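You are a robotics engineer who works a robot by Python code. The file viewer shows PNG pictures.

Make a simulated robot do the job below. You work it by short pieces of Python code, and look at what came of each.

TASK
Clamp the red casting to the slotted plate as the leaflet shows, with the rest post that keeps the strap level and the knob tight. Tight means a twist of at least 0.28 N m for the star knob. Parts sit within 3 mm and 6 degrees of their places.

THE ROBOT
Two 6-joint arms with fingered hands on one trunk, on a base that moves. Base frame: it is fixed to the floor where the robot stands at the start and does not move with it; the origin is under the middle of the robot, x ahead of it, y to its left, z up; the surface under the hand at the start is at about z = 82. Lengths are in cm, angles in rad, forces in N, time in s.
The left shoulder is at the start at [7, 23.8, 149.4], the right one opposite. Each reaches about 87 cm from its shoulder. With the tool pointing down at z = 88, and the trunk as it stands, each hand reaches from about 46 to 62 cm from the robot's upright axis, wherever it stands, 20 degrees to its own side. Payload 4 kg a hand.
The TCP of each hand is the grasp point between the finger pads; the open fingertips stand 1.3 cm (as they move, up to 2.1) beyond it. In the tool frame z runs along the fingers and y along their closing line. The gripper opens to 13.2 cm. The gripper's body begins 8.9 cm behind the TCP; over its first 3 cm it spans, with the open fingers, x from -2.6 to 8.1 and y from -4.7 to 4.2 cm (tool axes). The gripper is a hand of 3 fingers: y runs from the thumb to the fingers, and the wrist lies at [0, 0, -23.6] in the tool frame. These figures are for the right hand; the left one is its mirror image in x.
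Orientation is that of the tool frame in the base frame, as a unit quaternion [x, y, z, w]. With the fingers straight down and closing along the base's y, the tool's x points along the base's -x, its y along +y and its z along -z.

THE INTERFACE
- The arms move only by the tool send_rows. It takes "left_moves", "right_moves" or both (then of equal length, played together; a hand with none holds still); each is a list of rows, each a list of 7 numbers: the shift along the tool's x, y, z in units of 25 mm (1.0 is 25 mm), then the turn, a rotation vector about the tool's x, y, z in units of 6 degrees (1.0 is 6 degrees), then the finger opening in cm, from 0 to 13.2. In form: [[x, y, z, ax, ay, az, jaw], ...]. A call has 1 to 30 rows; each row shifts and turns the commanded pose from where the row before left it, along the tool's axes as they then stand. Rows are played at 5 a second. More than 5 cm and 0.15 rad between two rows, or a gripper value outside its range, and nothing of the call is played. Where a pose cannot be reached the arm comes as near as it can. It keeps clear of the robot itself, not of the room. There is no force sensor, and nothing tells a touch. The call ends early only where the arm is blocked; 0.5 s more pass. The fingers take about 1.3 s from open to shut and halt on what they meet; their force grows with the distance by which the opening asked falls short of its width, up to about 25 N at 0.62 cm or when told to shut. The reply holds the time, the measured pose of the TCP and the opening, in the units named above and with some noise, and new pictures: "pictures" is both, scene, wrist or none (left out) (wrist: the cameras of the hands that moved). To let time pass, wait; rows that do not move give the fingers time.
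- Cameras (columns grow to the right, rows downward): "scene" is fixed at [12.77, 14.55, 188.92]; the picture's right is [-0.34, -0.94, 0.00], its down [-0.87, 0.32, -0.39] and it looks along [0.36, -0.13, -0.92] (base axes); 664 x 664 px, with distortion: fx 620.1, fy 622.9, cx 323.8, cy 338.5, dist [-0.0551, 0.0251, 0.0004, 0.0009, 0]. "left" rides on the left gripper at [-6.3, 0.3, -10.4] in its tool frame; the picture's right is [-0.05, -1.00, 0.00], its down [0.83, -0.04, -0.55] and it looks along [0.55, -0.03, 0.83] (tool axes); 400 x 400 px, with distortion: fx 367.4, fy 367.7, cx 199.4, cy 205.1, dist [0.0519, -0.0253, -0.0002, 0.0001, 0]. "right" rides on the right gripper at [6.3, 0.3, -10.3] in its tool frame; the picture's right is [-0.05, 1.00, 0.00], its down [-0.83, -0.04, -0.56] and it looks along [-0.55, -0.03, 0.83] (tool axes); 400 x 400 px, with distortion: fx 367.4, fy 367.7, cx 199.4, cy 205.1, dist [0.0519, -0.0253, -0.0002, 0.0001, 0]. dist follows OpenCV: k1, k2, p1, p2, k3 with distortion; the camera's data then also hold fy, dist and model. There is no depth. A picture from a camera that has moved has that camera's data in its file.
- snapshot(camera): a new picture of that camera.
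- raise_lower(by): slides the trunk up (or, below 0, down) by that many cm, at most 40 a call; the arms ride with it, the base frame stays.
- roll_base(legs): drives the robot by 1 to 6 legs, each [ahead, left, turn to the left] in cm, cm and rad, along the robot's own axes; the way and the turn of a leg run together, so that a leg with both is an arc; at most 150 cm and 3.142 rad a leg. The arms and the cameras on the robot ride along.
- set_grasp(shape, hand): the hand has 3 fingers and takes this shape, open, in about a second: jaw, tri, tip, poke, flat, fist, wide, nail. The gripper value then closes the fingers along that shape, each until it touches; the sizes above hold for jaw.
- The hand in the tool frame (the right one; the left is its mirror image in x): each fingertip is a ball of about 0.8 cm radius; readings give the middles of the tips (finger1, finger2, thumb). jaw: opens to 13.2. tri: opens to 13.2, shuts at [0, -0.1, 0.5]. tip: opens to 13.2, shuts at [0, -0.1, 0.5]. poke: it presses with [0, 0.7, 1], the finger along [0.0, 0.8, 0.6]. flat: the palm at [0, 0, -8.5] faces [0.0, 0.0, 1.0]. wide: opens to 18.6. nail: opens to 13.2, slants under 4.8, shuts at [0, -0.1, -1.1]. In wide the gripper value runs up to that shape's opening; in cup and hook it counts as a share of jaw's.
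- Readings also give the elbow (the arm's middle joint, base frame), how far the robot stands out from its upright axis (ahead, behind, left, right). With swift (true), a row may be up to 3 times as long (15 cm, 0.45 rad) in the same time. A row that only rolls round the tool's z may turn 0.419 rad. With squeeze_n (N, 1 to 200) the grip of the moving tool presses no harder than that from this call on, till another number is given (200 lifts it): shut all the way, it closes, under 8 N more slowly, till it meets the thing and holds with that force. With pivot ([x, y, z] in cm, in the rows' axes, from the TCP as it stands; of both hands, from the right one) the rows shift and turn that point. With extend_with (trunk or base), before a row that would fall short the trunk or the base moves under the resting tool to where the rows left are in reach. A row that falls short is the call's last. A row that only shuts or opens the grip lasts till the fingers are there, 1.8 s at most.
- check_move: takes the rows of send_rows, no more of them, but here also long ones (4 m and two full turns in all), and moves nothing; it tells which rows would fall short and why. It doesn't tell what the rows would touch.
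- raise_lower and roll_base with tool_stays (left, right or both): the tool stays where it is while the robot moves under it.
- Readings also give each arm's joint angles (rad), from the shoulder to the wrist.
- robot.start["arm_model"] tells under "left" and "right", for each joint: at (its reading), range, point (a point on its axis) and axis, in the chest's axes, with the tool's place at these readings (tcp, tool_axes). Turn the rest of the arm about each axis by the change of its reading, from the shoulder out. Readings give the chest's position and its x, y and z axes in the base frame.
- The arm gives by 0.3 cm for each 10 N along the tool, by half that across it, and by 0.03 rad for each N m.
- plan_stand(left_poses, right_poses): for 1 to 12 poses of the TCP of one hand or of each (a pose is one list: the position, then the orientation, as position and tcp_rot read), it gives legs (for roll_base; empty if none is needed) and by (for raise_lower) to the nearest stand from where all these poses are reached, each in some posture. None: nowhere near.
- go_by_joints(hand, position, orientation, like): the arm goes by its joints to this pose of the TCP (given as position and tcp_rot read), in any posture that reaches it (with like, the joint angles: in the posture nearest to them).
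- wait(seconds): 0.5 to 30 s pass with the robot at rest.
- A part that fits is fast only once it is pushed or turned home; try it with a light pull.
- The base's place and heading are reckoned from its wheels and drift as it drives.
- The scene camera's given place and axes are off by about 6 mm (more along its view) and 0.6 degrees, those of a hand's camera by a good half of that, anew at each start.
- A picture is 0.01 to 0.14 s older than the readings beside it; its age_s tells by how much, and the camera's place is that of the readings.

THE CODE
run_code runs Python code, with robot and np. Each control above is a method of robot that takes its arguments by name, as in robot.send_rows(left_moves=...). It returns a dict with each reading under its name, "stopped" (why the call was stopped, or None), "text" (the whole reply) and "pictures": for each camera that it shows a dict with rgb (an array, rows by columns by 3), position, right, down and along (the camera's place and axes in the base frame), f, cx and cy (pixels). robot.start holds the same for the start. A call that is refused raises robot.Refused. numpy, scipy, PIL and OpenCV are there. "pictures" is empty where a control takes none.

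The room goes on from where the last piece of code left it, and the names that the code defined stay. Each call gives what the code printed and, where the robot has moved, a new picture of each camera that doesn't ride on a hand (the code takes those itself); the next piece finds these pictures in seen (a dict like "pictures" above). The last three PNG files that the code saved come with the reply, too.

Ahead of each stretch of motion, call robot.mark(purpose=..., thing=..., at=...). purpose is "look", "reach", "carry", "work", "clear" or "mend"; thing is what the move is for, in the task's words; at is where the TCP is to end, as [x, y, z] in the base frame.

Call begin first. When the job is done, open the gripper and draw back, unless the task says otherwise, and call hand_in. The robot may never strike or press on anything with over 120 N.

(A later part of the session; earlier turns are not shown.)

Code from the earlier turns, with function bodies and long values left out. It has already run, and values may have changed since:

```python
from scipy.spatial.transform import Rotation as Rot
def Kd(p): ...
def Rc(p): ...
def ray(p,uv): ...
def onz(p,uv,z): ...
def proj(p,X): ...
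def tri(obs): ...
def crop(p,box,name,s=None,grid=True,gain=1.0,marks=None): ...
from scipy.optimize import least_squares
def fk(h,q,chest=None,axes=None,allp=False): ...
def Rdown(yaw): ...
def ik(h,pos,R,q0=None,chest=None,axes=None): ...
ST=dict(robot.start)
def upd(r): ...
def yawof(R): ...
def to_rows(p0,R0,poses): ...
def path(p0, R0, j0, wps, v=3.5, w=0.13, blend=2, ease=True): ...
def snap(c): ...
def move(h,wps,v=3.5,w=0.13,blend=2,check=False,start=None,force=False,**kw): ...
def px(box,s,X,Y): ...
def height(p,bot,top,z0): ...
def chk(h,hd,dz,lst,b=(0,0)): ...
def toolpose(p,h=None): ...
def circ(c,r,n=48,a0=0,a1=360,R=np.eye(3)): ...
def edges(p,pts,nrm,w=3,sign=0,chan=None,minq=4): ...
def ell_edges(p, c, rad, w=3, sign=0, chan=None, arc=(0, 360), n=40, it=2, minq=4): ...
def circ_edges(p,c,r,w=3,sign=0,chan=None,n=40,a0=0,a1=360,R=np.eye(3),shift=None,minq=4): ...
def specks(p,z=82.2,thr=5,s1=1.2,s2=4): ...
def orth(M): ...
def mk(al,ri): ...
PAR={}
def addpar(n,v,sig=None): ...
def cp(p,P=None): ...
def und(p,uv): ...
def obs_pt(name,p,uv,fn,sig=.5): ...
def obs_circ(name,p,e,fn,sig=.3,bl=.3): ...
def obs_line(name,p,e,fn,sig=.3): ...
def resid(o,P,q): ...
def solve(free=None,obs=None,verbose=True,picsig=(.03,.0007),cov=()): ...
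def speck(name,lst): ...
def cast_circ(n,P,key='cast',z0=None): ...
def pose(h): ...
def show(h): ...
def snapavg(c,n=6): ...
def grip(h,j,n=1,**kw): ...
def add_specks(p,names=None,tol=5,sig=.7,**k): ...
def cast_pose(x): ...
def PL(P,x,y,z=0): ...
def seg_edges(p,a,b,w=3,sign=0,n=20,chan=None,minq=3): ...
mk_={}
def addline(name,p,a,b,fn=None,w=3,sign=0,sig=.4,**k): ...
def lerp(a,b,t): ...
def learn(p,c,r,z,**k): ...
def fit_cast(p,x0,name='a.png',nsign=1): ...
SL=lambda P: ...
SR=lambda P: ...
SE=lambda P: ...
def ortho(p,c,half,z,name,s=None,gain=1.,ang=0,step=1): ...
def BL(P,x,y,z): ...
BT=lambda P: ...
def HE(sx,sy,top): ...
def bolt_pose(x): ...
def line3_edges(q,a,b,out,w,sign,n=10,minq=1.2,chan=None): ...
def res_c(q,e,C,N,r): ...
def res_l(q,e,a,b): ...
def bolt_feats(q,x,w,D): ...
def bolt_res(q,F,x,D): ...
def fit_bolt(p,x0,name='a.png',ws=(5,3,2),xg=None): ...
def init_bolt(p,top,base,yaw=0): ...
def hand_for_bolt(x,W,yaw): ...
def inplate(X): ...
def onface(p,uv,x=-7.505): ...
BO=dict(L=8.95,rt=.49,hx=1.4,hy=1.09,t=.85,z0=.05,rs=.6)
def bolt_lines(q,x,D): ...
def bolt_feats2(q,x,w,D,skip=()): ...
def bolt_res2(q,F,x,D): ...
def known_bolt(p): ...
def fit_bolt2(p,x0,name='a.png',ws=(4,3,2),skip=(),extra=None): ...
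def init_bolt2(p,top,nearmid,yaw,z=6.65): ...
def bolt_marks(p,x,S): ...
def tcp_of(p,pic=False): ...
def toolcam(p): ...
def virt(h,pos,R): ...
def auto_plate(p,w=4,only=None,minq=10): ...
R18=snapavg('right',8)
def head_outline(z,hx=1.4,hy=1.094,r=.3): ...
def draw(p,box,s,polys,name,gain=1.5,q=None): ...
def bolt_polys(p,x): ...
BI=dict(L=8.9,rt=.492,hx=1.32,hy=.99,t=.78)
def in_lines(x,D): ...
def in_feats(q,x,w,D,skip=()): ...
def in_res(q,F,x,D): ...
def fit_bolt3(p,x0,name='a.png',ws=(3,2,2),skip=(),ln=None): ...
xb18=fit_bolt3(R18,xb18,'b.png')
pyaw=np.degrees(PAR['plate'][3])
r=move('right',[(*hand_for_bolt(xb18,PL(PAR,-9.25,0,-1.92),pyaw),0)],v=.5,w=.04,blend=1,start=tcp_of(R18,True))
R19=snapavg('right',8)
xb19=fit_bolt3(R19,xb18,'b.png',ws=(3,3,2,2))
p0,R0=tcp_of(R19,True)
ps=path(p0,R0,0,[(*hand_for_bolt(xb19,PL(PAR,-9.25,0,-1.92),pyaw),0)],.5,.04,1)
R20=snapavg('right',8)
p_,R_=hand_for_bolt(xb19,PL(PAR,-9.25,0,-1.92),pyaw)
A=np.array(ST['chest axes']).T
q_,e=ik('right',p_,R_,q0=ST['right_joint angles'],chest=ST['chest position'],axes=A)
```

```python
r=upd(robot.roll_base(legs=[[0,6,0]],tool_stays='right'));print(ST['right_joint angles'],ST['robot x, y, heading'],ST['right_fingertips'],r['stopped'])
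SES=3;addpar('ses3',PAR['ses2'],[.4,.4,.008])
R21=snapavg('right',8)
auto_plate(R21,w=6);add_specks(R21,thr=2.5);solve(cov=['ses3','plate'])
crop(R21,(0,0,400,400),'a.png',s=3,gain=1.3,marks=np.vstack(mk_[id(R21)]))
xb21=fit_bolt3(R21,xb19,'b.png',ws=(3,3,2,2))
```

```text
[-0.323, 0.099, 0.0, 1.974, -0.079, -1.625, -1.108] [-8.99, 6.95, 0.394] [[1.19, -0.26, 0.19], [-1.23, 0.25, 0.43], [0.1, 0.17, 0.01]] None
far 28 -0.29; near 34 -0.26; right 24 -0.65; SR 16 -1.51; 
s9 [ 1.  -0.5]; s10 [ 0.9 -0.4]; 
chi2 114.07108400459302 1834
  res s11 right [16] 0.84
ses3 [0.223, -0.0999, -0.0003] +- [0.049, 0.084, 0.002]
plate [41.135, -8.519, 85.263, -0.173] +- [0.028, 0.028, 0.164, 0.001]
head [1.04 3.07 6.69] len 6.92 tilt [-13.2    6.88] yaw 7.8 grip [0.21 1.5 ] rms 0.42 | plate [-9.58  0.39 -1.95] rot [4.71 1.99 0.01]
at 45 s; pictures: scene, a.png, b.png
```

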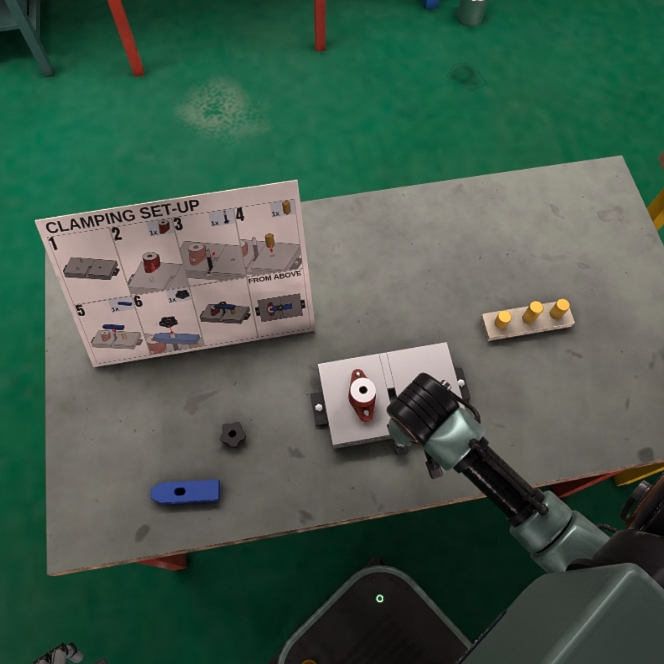

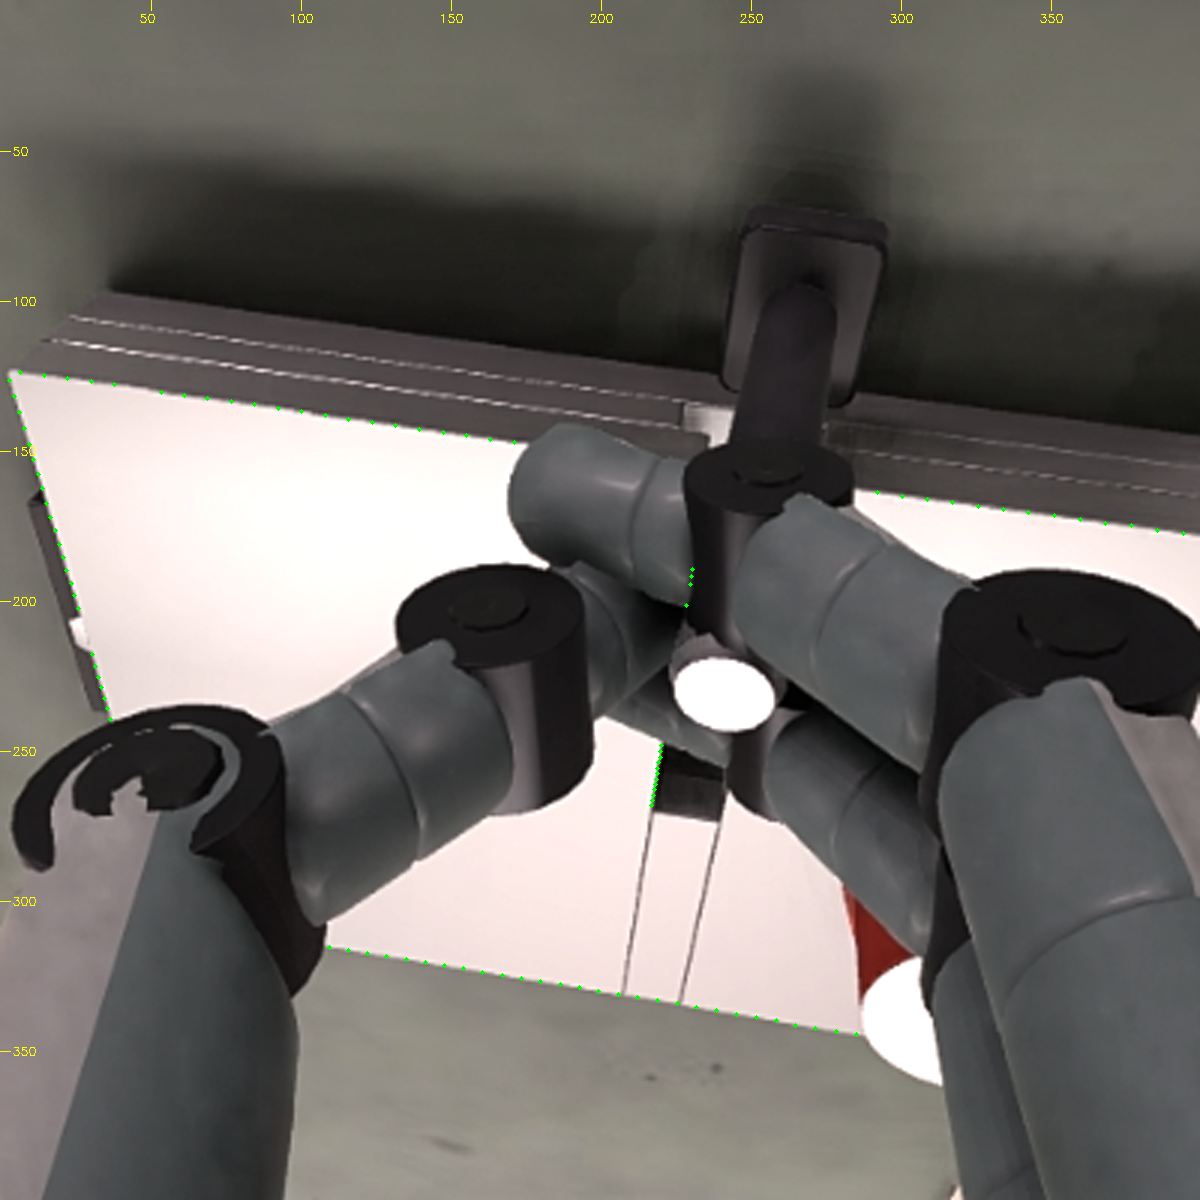

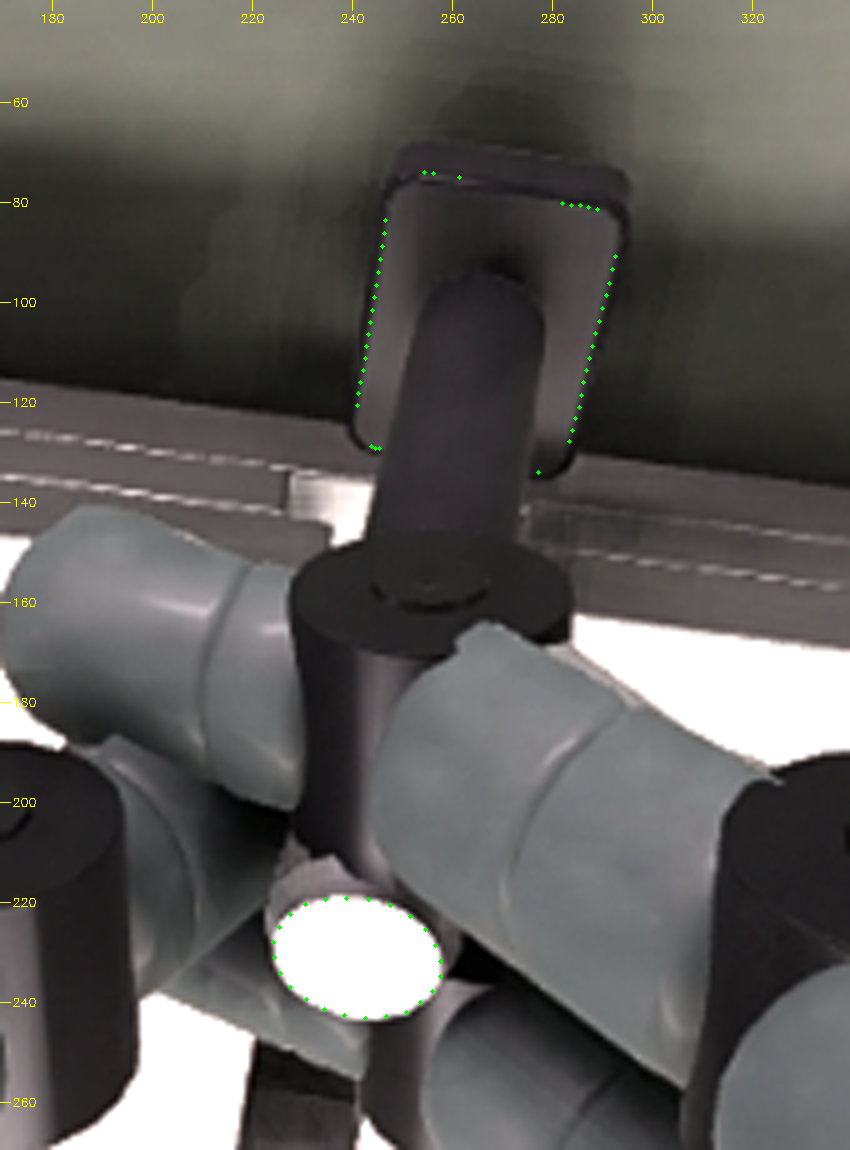

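```python
pyaw=np.degrees(PAR['plate'][3]); xb=(xb19+2*xb21)/3
r=move('right',[(*hand_for_bolt(xb,PL(PAR,-9.25,0,-1.92),pyaw),0)],v=.5,w=.04,blend=1,start=tcp_of(R21,True))
R22=snapavg('right',8);print(ST['right_fingertips'])
auto_plate(R22,w=3,only=('far','near','left','right'));add_specks(R22,thr=2.5);solve()
xb22=fit_bolt3(R22,xb21,'b.png',ws=(3,3,2,2))
MOUTH=lambda: [(np.array([PL(PAR,-7.505,y,z) for y,z in[(-.72,0),(-.72,-1.08),(-1.2,-1.08),(-1.2,-1.99),(1.2,-1.99),(1.2,-1.08),(.72,-1.08),(.72,0)]]),(255,0,255))]
draw(R22,(215,55,315,175),8,bolt_polys(R22,xb22)+MOUTH(),'a.png',2.)
```

```text
right [32.01 -8.43 90.66] yaw -3.0 z-axis [0.115, -0.231, -0.966] read [31.95, -8.48, 90.61] grip 0.0 q [-0.312, 0.002, 0.0, 1.962, -0.26, -1.628, -1.155] t 46.2
[[1.19, -0.26, 0.19], [-1.23, 0.25, 0.43], [0.1, 0.17, 0.01]]
far 26 -0.31; near 37 -0.21; right 28 -0.03; 
s3 [ 0.1 -0.7]; s9 [ 0.1 -0.6]; s10 [ 0.1 -0.5]; 
chi2 115.60717043713683 1931
  res s11 right [16] 0.85
head [1.08 3.3  6.65] len 6.94 tilt [-14.86   7.37] yaw 7.6 grip [0.2  1.52] rms 0.32 | plate [-9.43  0.17 -1.9 ] rot [1.68 0.44 0.27]
at 46 s; pictures: scene, b.png, a.png
```

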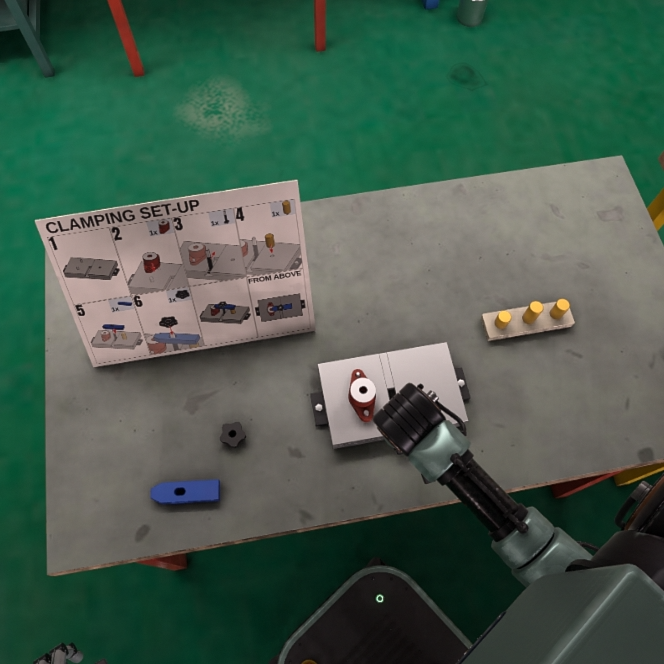

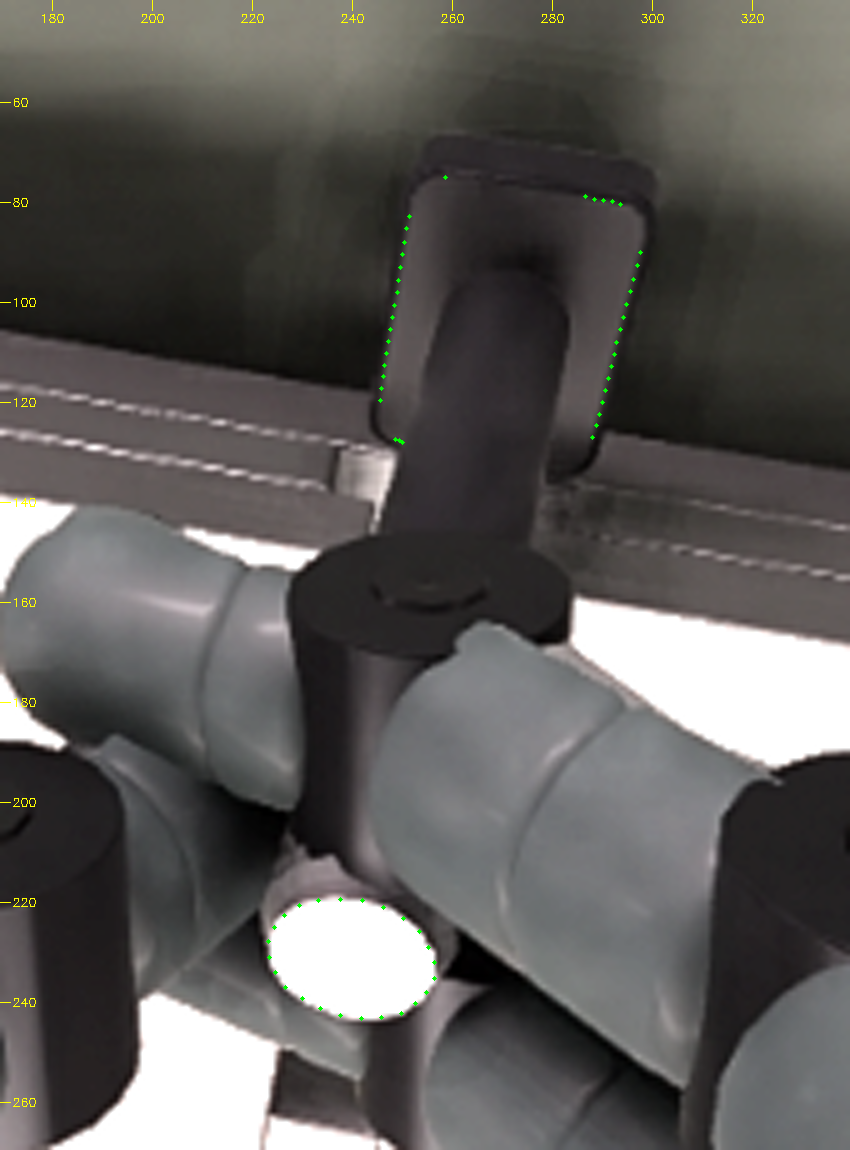

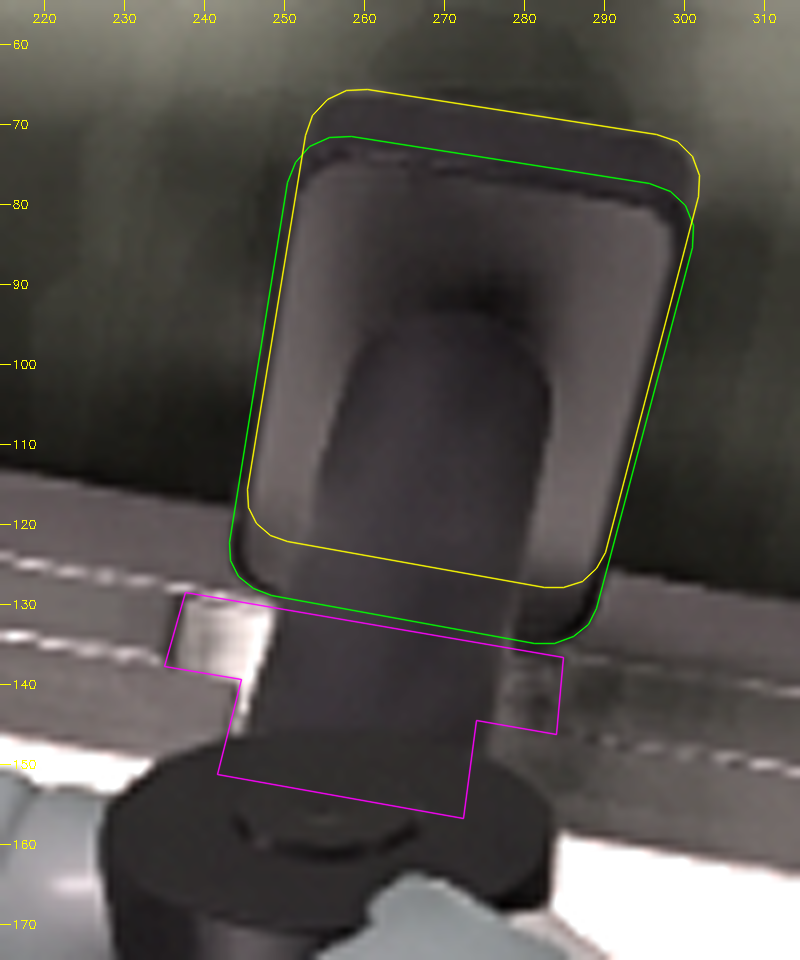

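```python
robot.mark(purpose='work',thing='T-bolt into the slot',at=[41.1,-10,90.6])
pyaw=np.degrees(PAR['plate'][3])
r=move('right',[(*hand_for_bolt(xb22,PL(PAR,-9.15,-.04,-1.93),pyaw),0,.2),(*hand_for_bolt(xb22,PL(PAR,-8.45,-.04,-1.93),pyaw),0,.22)],w=.02,blend=1,start=tcp_of(R22,True))
R23=snapavg('right',8);print(ST['right_fingertips'])
auto_plate(R23,w=3,only=('far','near','left','right'));add_specks(R23,thr=2.5);solve()
xb23=fit_bolt3(R23,xb22,'b.png',ws=(3,3,2,2),skip=('fl','fr'))
draw(R23,(215,45,325,165),8,bolt_polys(R23,xb23)+MOUTH(),'a.png',2.)
```

```text
right [32.92 -8.65 90.75] yaw -3.4 z-axis [0.117, -0.263, -0.958] read [32.99, -8.55, 90.62] grip 0.0 q [-0.279, -0.002, 0.0, 1.927, -0.293, -1.639, -1.155] t 47.8
[[1.19, -0.26, 0.19], [-1.23, 0.25, 0.43], [0.1, 0.17, 0.01]]
far 25 1.33; near 43 0.72; right 13 2.64; 
s3 [-1.2  1. ]; s9 [-1.1  0.8]; s10 [-1.2  0.9]; 
chi2 117.8475582352186 2018
  res s11 right [16] 0.8
head [1.67 3.51 6.37] len 6.79 tilt [-16.49  11.7 ] yaw 9.7 grip [0.31 1.59] rms 0.31 | plate [-9.05  0.12 -1.94] rot [ 0.9   4.45 -2.61]
at 48 s; pictures: scene, b.png, a.png
```

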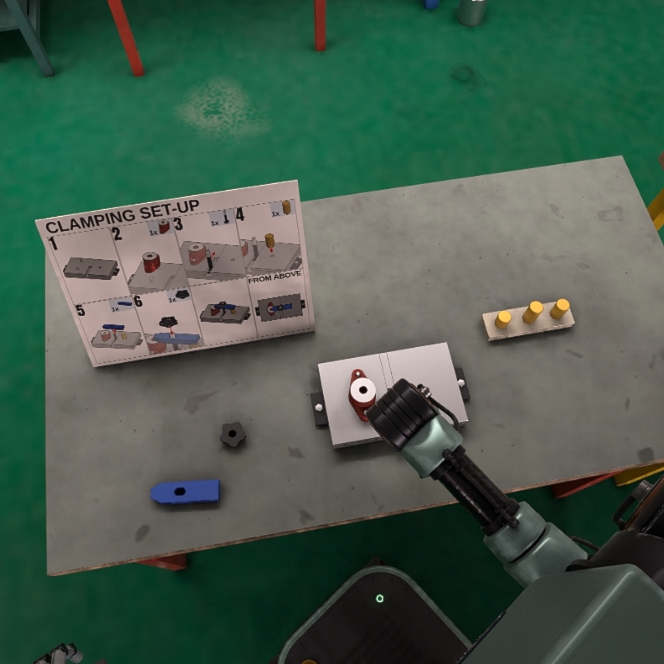

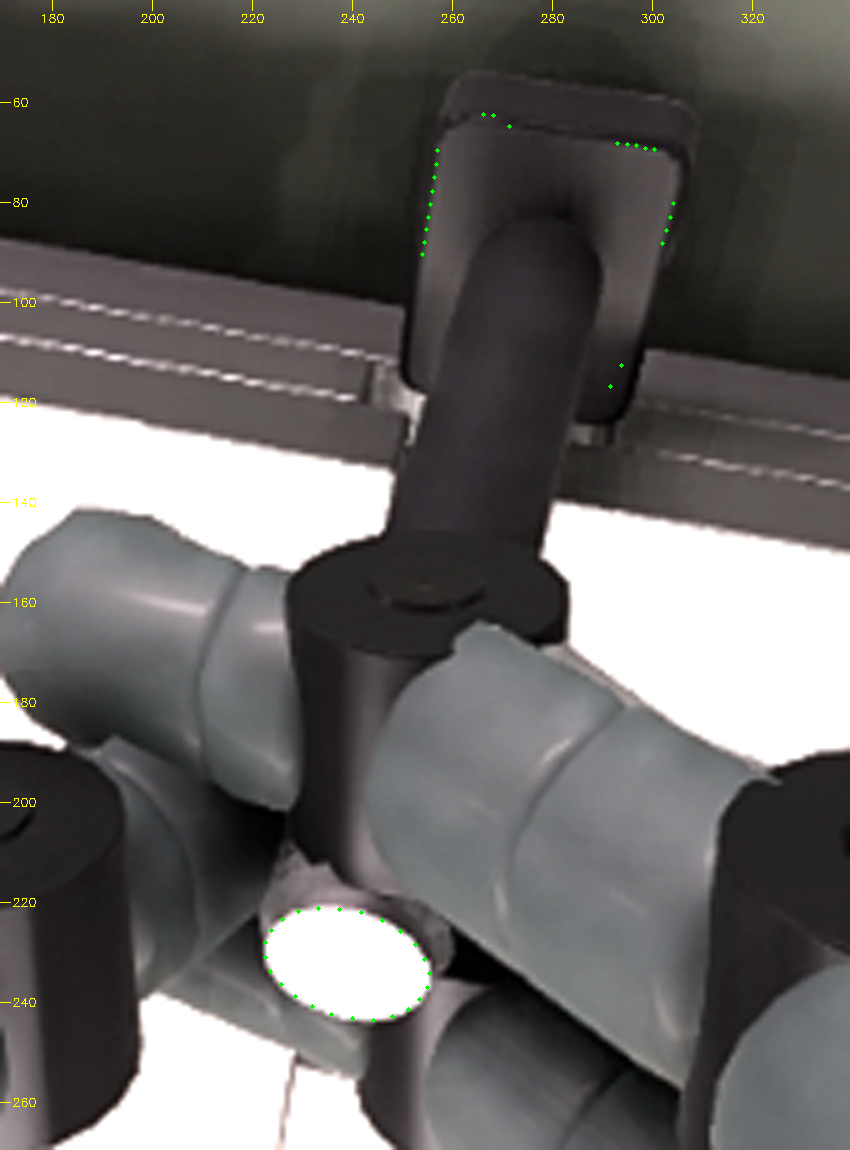

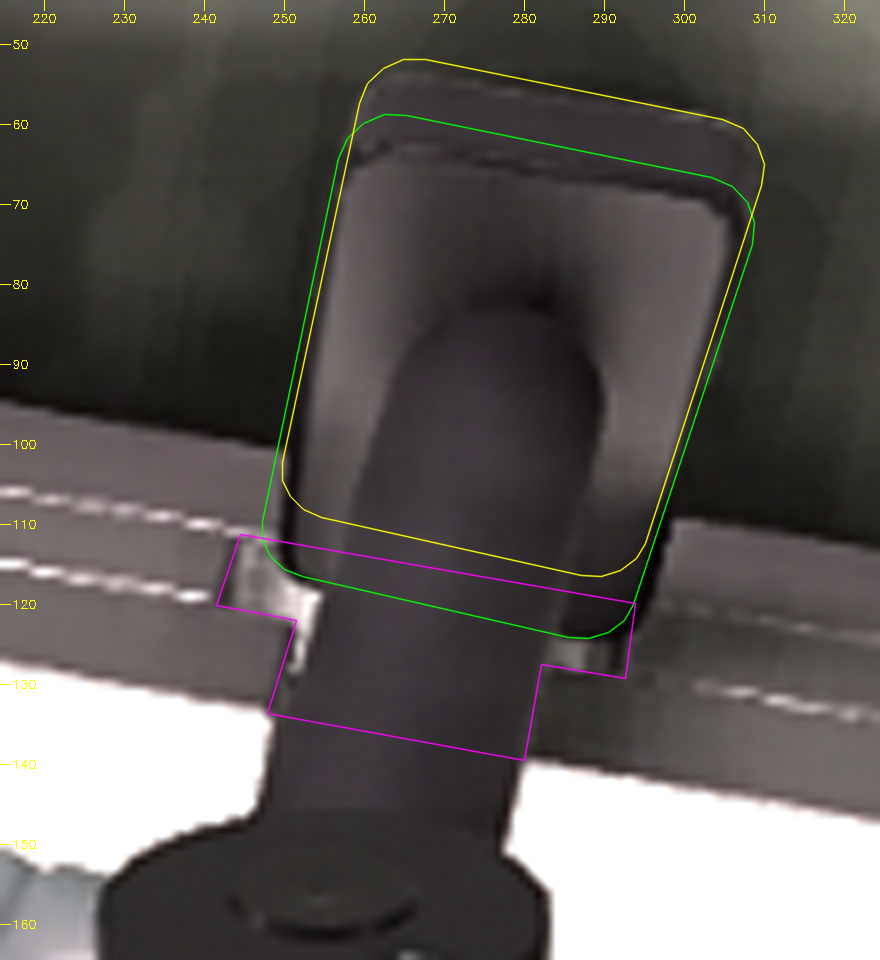

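```python
def plate_pose(p,x):
    t,Rt=tcp_of(p,True);c,R=bolt_pose(x);A=Rot.from_euler('z',-PAR['plate'][3]).as_matrix();return inplate(t+Rt@c),A@Rt@R
def fit_bolt4(p,x0,name='a.png',ws=(3,2,2),skip=(),extra=None,skip2=('n','l','r','fl','fr'),box=(170,40,340,270)):
    q=toolcam(p); x=np.array(x0,float)
    for w in ws:
        F=in_feats(q,x,w,BI,skip); F2=bolt_feats2(q,x,min(w,2),BO,skip2)
        def f(y):
            return np.r_[in_res(q,F,y[:6],dict(BI,rt=BI['rt']+y[6],hy=BI['hy']+y[7],hx=BI['hx']+y[7]))/.3,bolt_res2(q,F2,y[:6],dict(BO,L=BI['L'],rt=BI['rt']+y[6],rs=BO['rs']+y[8]))[len(F2['top']):]/.4,y[6]/.002,y[7]/.002,y[8]/.02,[] if extra is None else extra(y[:6])]
        s=least_squares(f,np.r_[x,0,0,0],loss='soft_l1'); x=s.x[:6]
    c,R=bolt_pose(x); g=c+R[:,2]*(-c[2]/R[2,2]); C,W=plate_pose(p,x)
    if name: crop(p,box,name,s=5,gain=1.7,marks=np.vstack([e for e in list(F.values())+list(F2.values()) if len(e)]))
    print('head',c,'len %.2f'%(-c[2]/R[2,2]),'tilt',np.degrees(x[3:5]),'yaw %.1f'%np.degrees(x[5]),'grip',g[:2],'rms %.2f'%(np.sqrt(np.mean(s.fun**2))*.3),'| plate',C,'rot',np.degrees(Rot.from_matrix(W).as_rotvec()),'nose',C+W@[1.4,0,0]); return x
x=xb23.copy();x[5]=np.radians(7)
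x=fit_bolt4(R23,x,'b.png',skip=('fr',))
def contact(y):
    C,W=plate_pose(R23,y); return [((C+W@[1.4,0,.3])[0]+7.5)/.002]
xb23=fit_bolt4(R23,x,'b.png',skip=('fr',),extra=contact)
draw(R23,(225,45,325,145),10,bolt_polys(R23,xb23)+MOUTH(),'a.png',2.4)
crop(R23,(235,95,305,140),'c.png',s=16,gain=2.6)
```

```text
head [1.62 3.54 6.39] len 6.81 tilt [-16.71  11.41] yaw 6.3 grip [0.29 1.6 ] rms 0.24 | plate [-8.99  0.16 -1.96] rot [1.29 4.17 0.88] nose [-7.6   0.18 -2.06]
head [1.57 3.57 6.55] len 7.00 tilt [-16.83  12.05] yaw 6.0 grip [0.13 1.56] rms 0.42 | plate [-8.92  0.16 -2.11] rot [1.34 4.8  1.06] nose [-7.53  0.19 -2.23]
at 48 s; pictures: b.png, a.png, c.png
```

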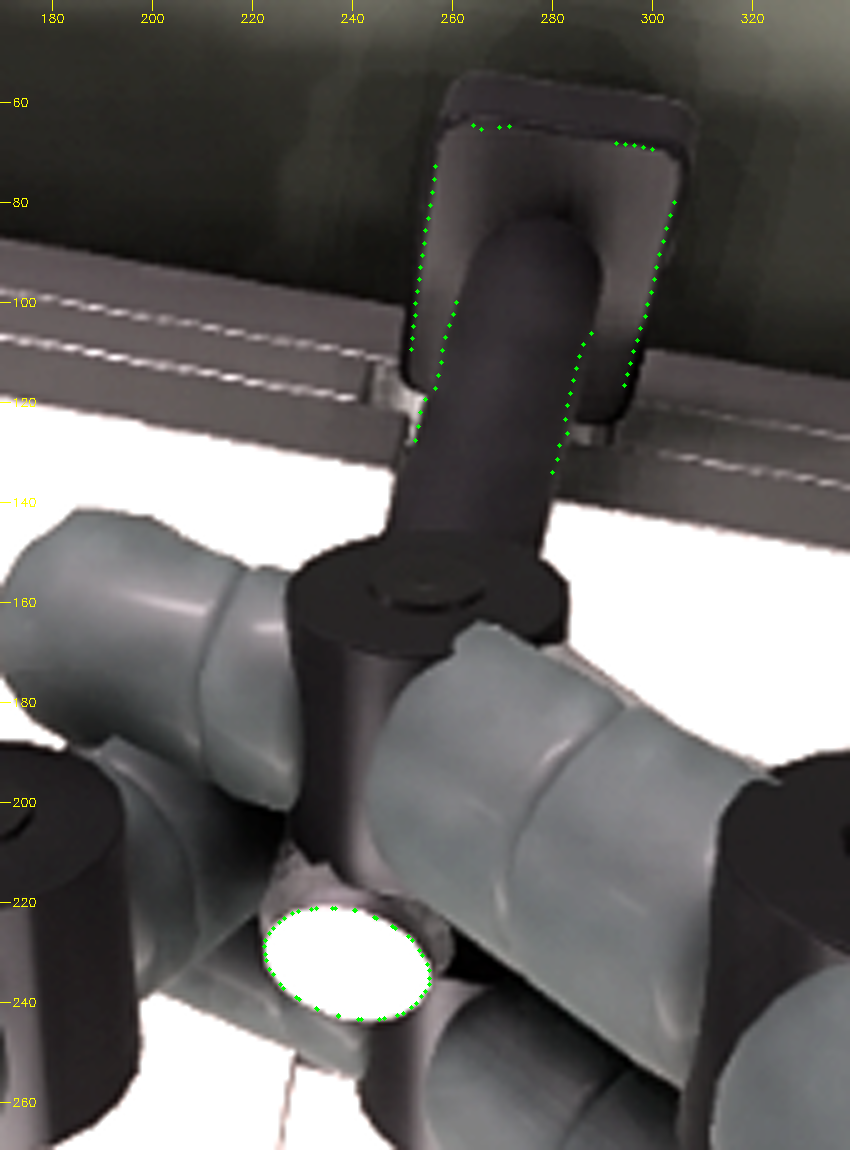

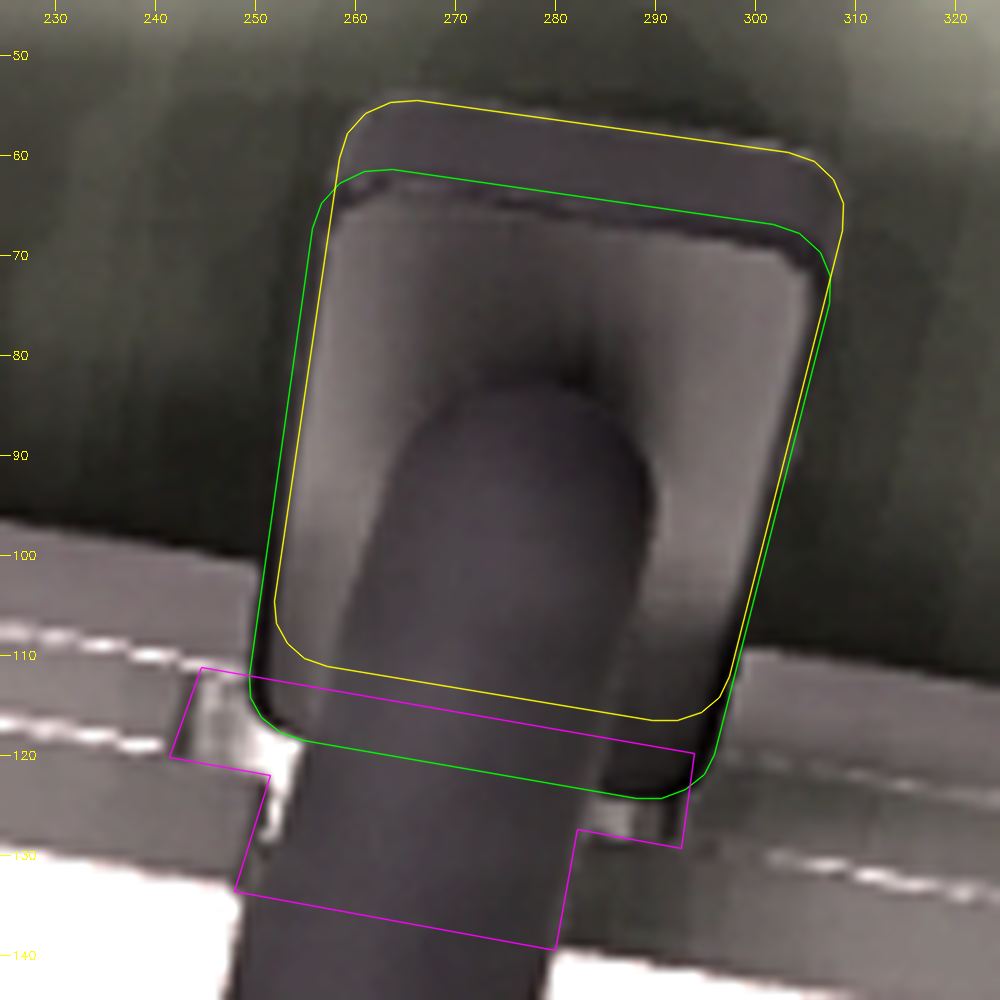

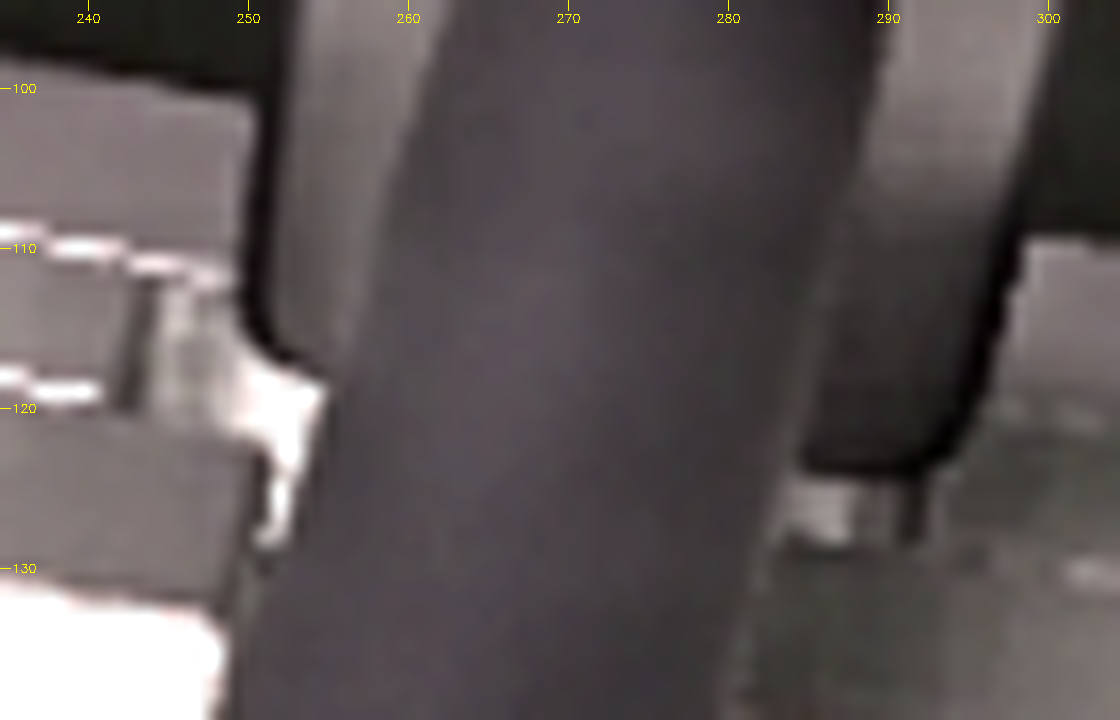

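```python
robot.mark(purpose='mend',thing='T-bolt at the slot mouth',at=[32.6,-8.8,91])
pyaw=np.degrees(PAR['plate'][3])
r=move('right',[(*hand_for_bolt(xb23,PL(PAR,-9.08,-.03,-1.92),pyaw),0,.2)],w=.035,blend=1,start=tcp_of(R23,True))
R24=snapavg('right',8);print(ST['right_fingertips'])
auto_plate(R24,w=3,only=('far','near','left','right'));add_specks(R24,thr=2.5);solve()
x=fit_bolt4(R24,xb23,'b.png',ws=(3,3,2,2),skip=('fr',))
lenc=lambda L:(lambda y:[(-bolt_pose(y)[0][2]/bolt_pose(y)[1][2,2]-L)/.004])
xb24=fit_bolt4(R24,x,'b.png',skip=('fr',),extra=lenc(6.98))
draw(R24,(225,45,325,145),10,bolt_polys(R24,xb24)+MOUTH(),'a.png',2.4)
```

```text
right [32.3  -8.42 90.92] yaw -5.6 z-axis [0.182, -0.293, -0.939] read [32.26, -8.31, 90.83] grip 0.0 q [-0.333, -0.082, 0.0, 1.962, -0.424, -1.559, -1.148] t 49.4
[[1.19, -0.26, 0.19], [-1.23, 0.25, 0.43], [0.1, 0.17, 0.01]]
far 23 0.06; near 42 0.47; right 38 -0.48; 
s3 [ 0.3 -0.4]; s9 [ 0.1 -0.1]; s10 [0.2 0. ]; 
chi2 119.48836917715195 2127
  res s11 right [16] 0.81
head [1.51 3.56 6.42] len 6.83 tilt [-16.73  10.74] yaw 6.0 grip [0.26 1.6 ] rms 0.41 | plate [-8.99  0.09 -1.81] rot [ 0.39 -0.97  0.35] nose [-7.59  0.09 -1.79]
head [1.49 3.58 6.55] len 6.98 tilt [-16.82  11.31] yaw 5.9 grip [0.14 1.58] rms 0.46 | plate [-8.94  0.08 -1.93] rot [ 0.43 -0.4   0.35] nose [-7.54  0.09 -1.92]
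at 49 s; pictures: scene, b.png, a.png
```

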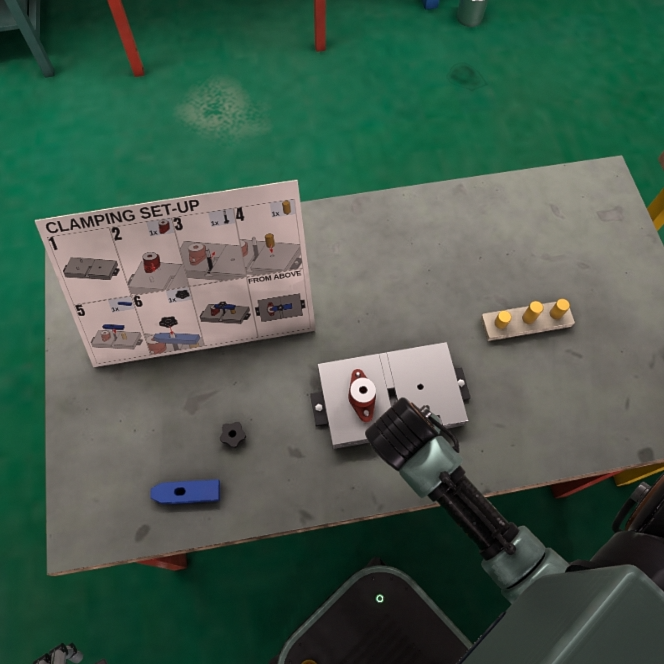

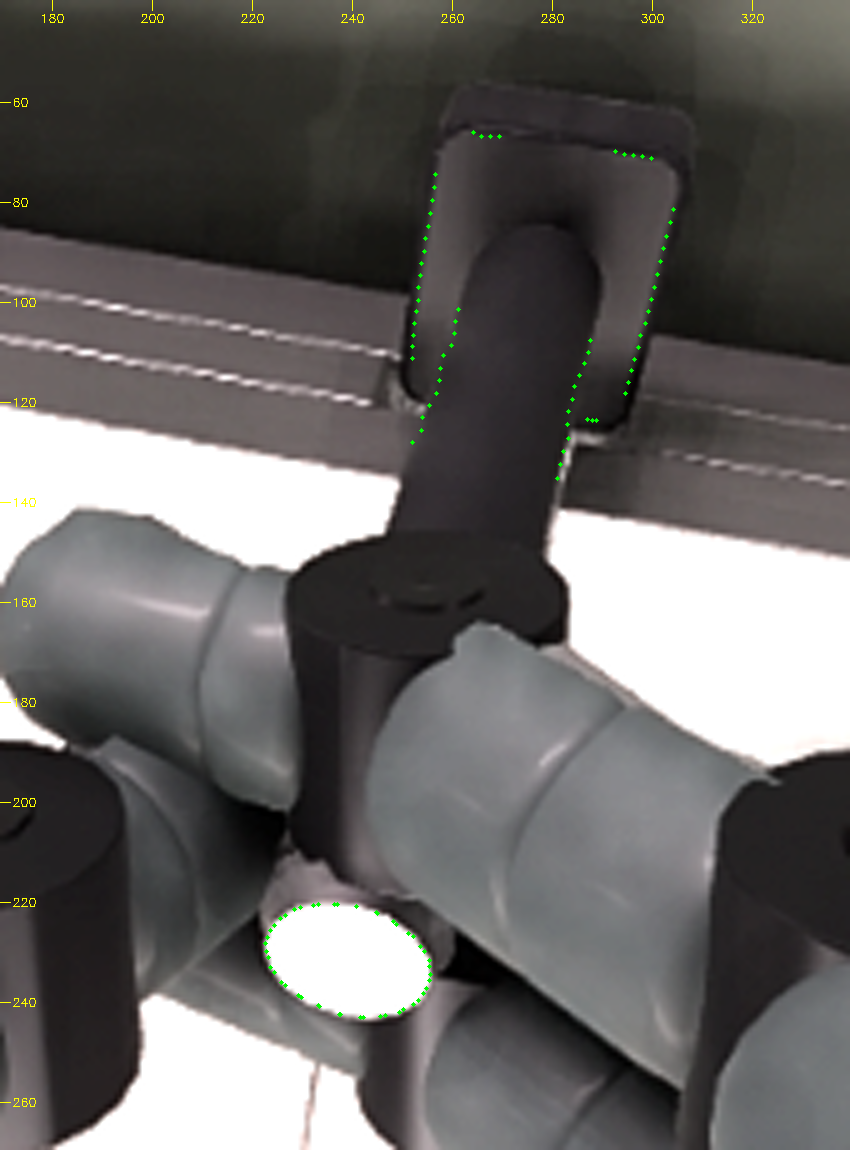

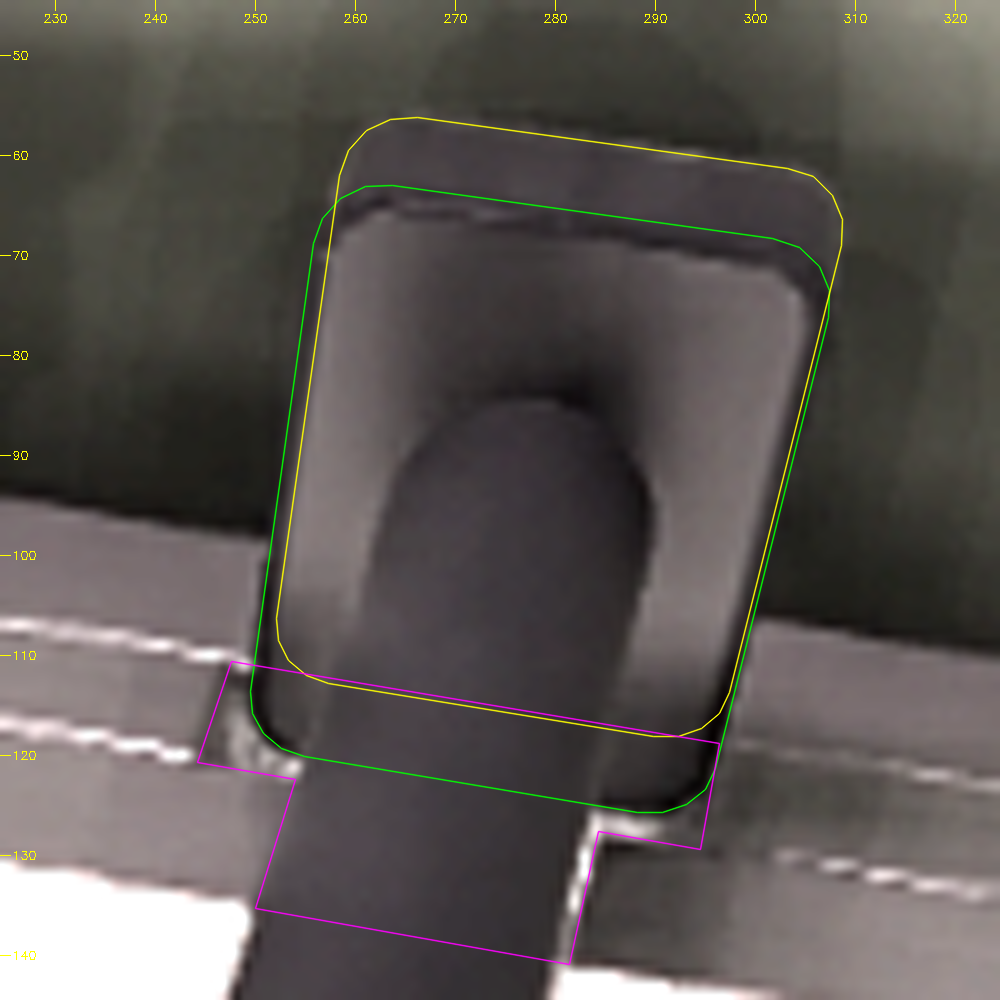

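```python
robot.mark(purpose='work',thing='T-bolt into the slot',at=[41.1,-10,90.9])
ex=PL(PAR,1,0)-PL(PAR,0,0);ey=PL(PAR,0,1)-PL(PAR,0,0);ez=np.array([0,0,1.])
t,R=tcp_of(R24,True)
r=move('right',[(t-.07*ey-.02*ez,R,0,.1),(t-.08*ey+.6*ex-.02*ez,R,0,.2)],blend=1,start=(t,R))
def look_bolt(x0,L=6.98,skip=('fl','fr'),box=(225,45,325,145)):
    p=snapavg('right',6);print(ST['right_fingertips'])
    auto_plate(p,w=3,only=('far','near','left','right'));add_specks(p,thr=2.5);solve(verbose=False)
    x=fit_bolt4(p,x0,'b.png',ws=(3,3,2,2),skip=skip)
    x=fit_bolt4(p,x,'b.png',skip=skip,extra=lenc(L))
    draw(p,box,10,bolt_polys(p,x)+MOUTH(),'a.png',2.4); return p,x
R25,xb25=look_bolt(xb24)
```

```text
right [32.82 -8.59 91.02] yaw -5.5 z-axis [0.181, -0.296, -0.938] read [32.86, -8.53, 90.99] grip 0.0 q [-0.318, -0.065, 0.0, 1.951, -0.41, -1.567, -1.143] t 50.7
[[1.19, -0.26, 0.19], [-1.23, 0.25, 0.43], [0.1, 0.17, 0.01]]
far 22 -0.22; near 42 -0.76; right 41 0.73; 
s3 [-0.3 -0.6]; s9 [-0.2 -0.4]; s10 [-0.2 -0.4]; 
head [1.63 3.62 6.39] len 6.82 tilt [-17.08  11.32] yaw 7.3 grip [0.31 1.63] rms 0.37 | plate [-8.52  0.11 -1.74] rot [ 0.55 -0.3  -0.94] nose [-7.12  0.08 -1.73]
head [1.6  3.65 6.52] len 6.98 tilt [-17.2   11.95] yaw 7.0 grip [0.18 1.6 ] rms 0.46 | plate [-8.46  0.1  -1.87] rot [ 0.6   0.33 -0.75] nose [-7.06  0.09 -1.87]
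at 51 s; pictures: scene, b.png, a.png
```

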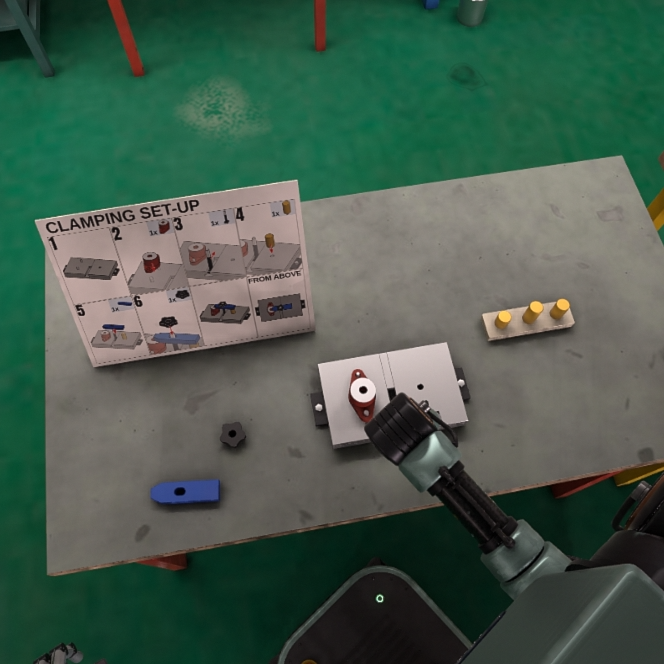

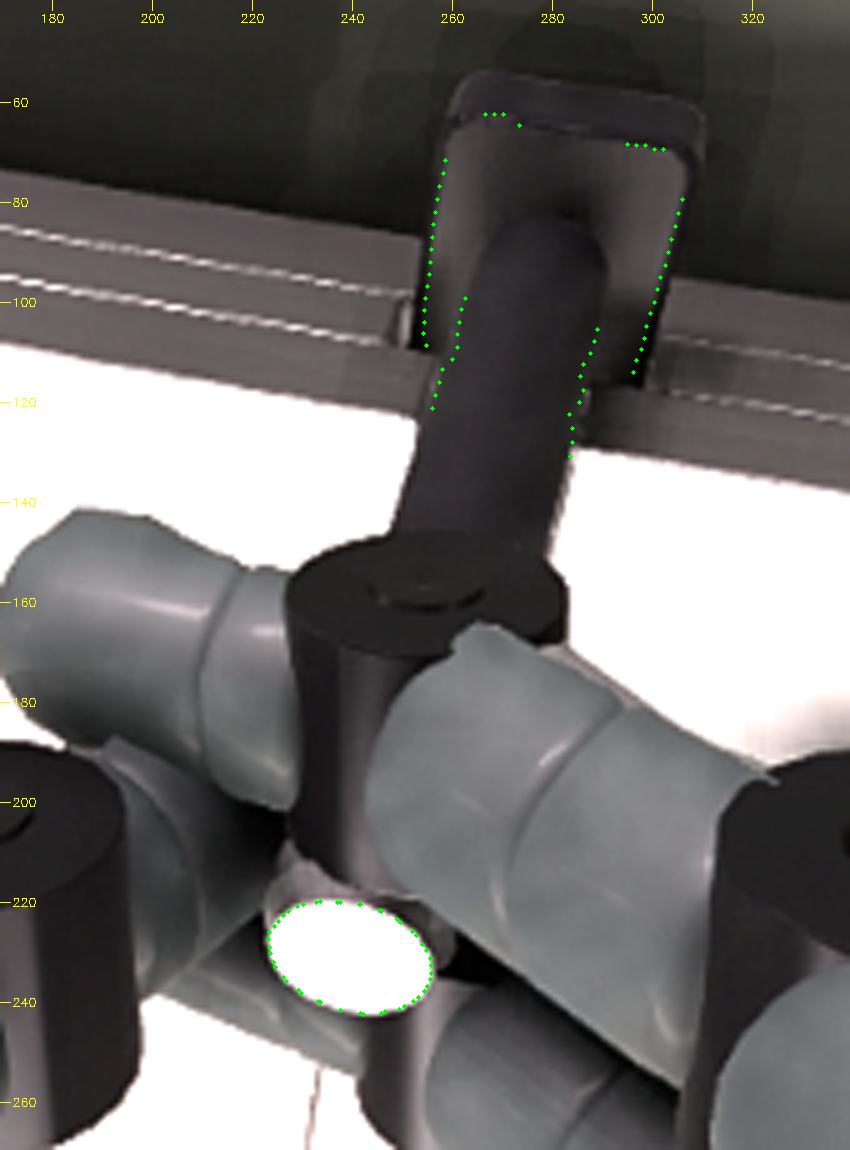

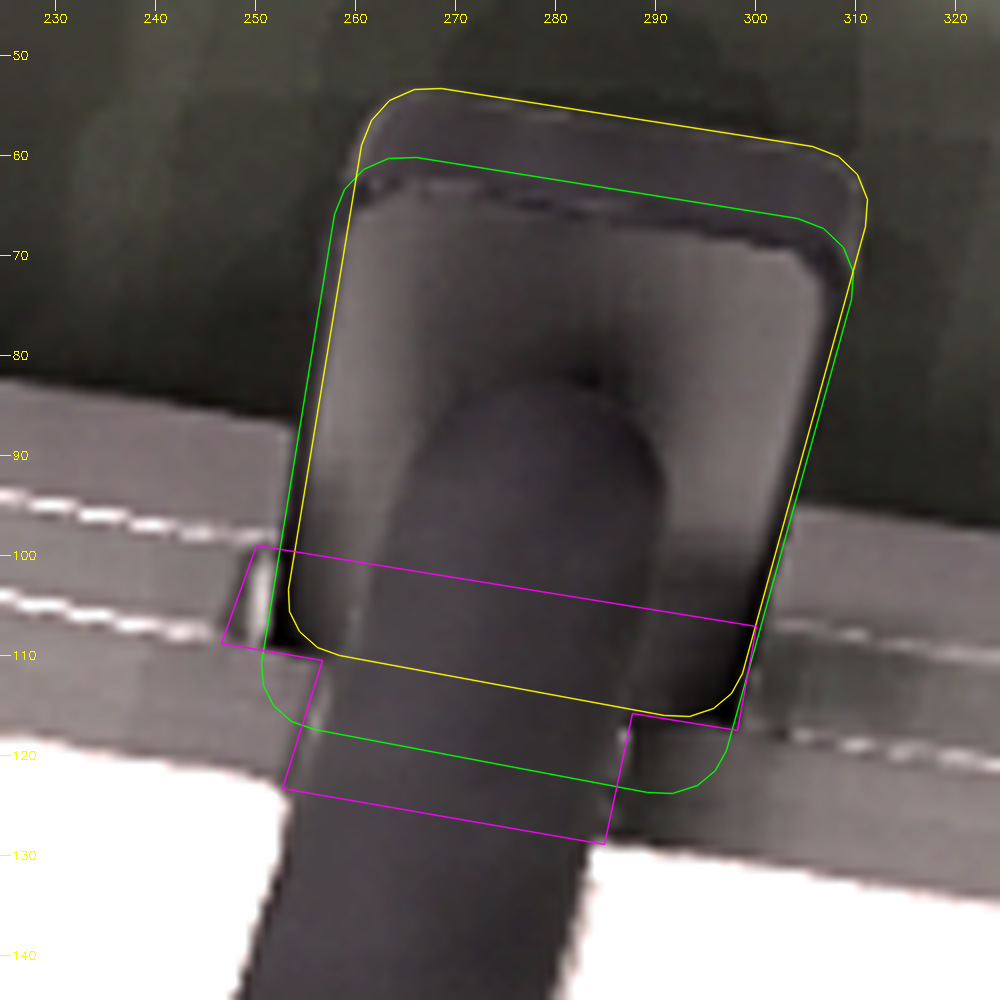

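```python
t,R=tcp_of(R25,True)
r=move('right',[(t-.08*ey-.05*ez+.3*ex,R,0,.3),(t-.08*ey+3*ex-.05*ez,R,0,.5)],blend=1,start=(t,R))
R26=snapavg('right',6);print(ST['right_fingertips'])
auto_plate(R26,w=3,only=('far','near','left','right'));add_specks(R26,thr=2.5);solve(verbose=False)
print(plate_pose(R26,xb25)[0])
draw(R26,(200,20,340,260),5,bolt_polys(R26,xb25)+MOUTH(),'a.png',1.8)
```

```text
right [34.37 -8.88 90.92] yaw -4.9 z-axis [0.176, -0.294, -0.94] read [34.4, -8.84, 90.8] grip 0.0 q [-0.262, -0.009, 0.0, 1.901, -0.351, -1.59, -1.136] t 52.8
[[1.24, -0.45, 0.04], [-1.26, 0.31, 0.37], [0.01, 0.19, -0.06]]
far 20 0.42; near 42 1.10; right 45 -0.87; 
s3 [0.9 0.3]; s9 [1.  0.6]; s10 [1.  0.6]; 
[-7.04 -0.02 -1.96]
at 53 s; pictures: scene, a.png
```

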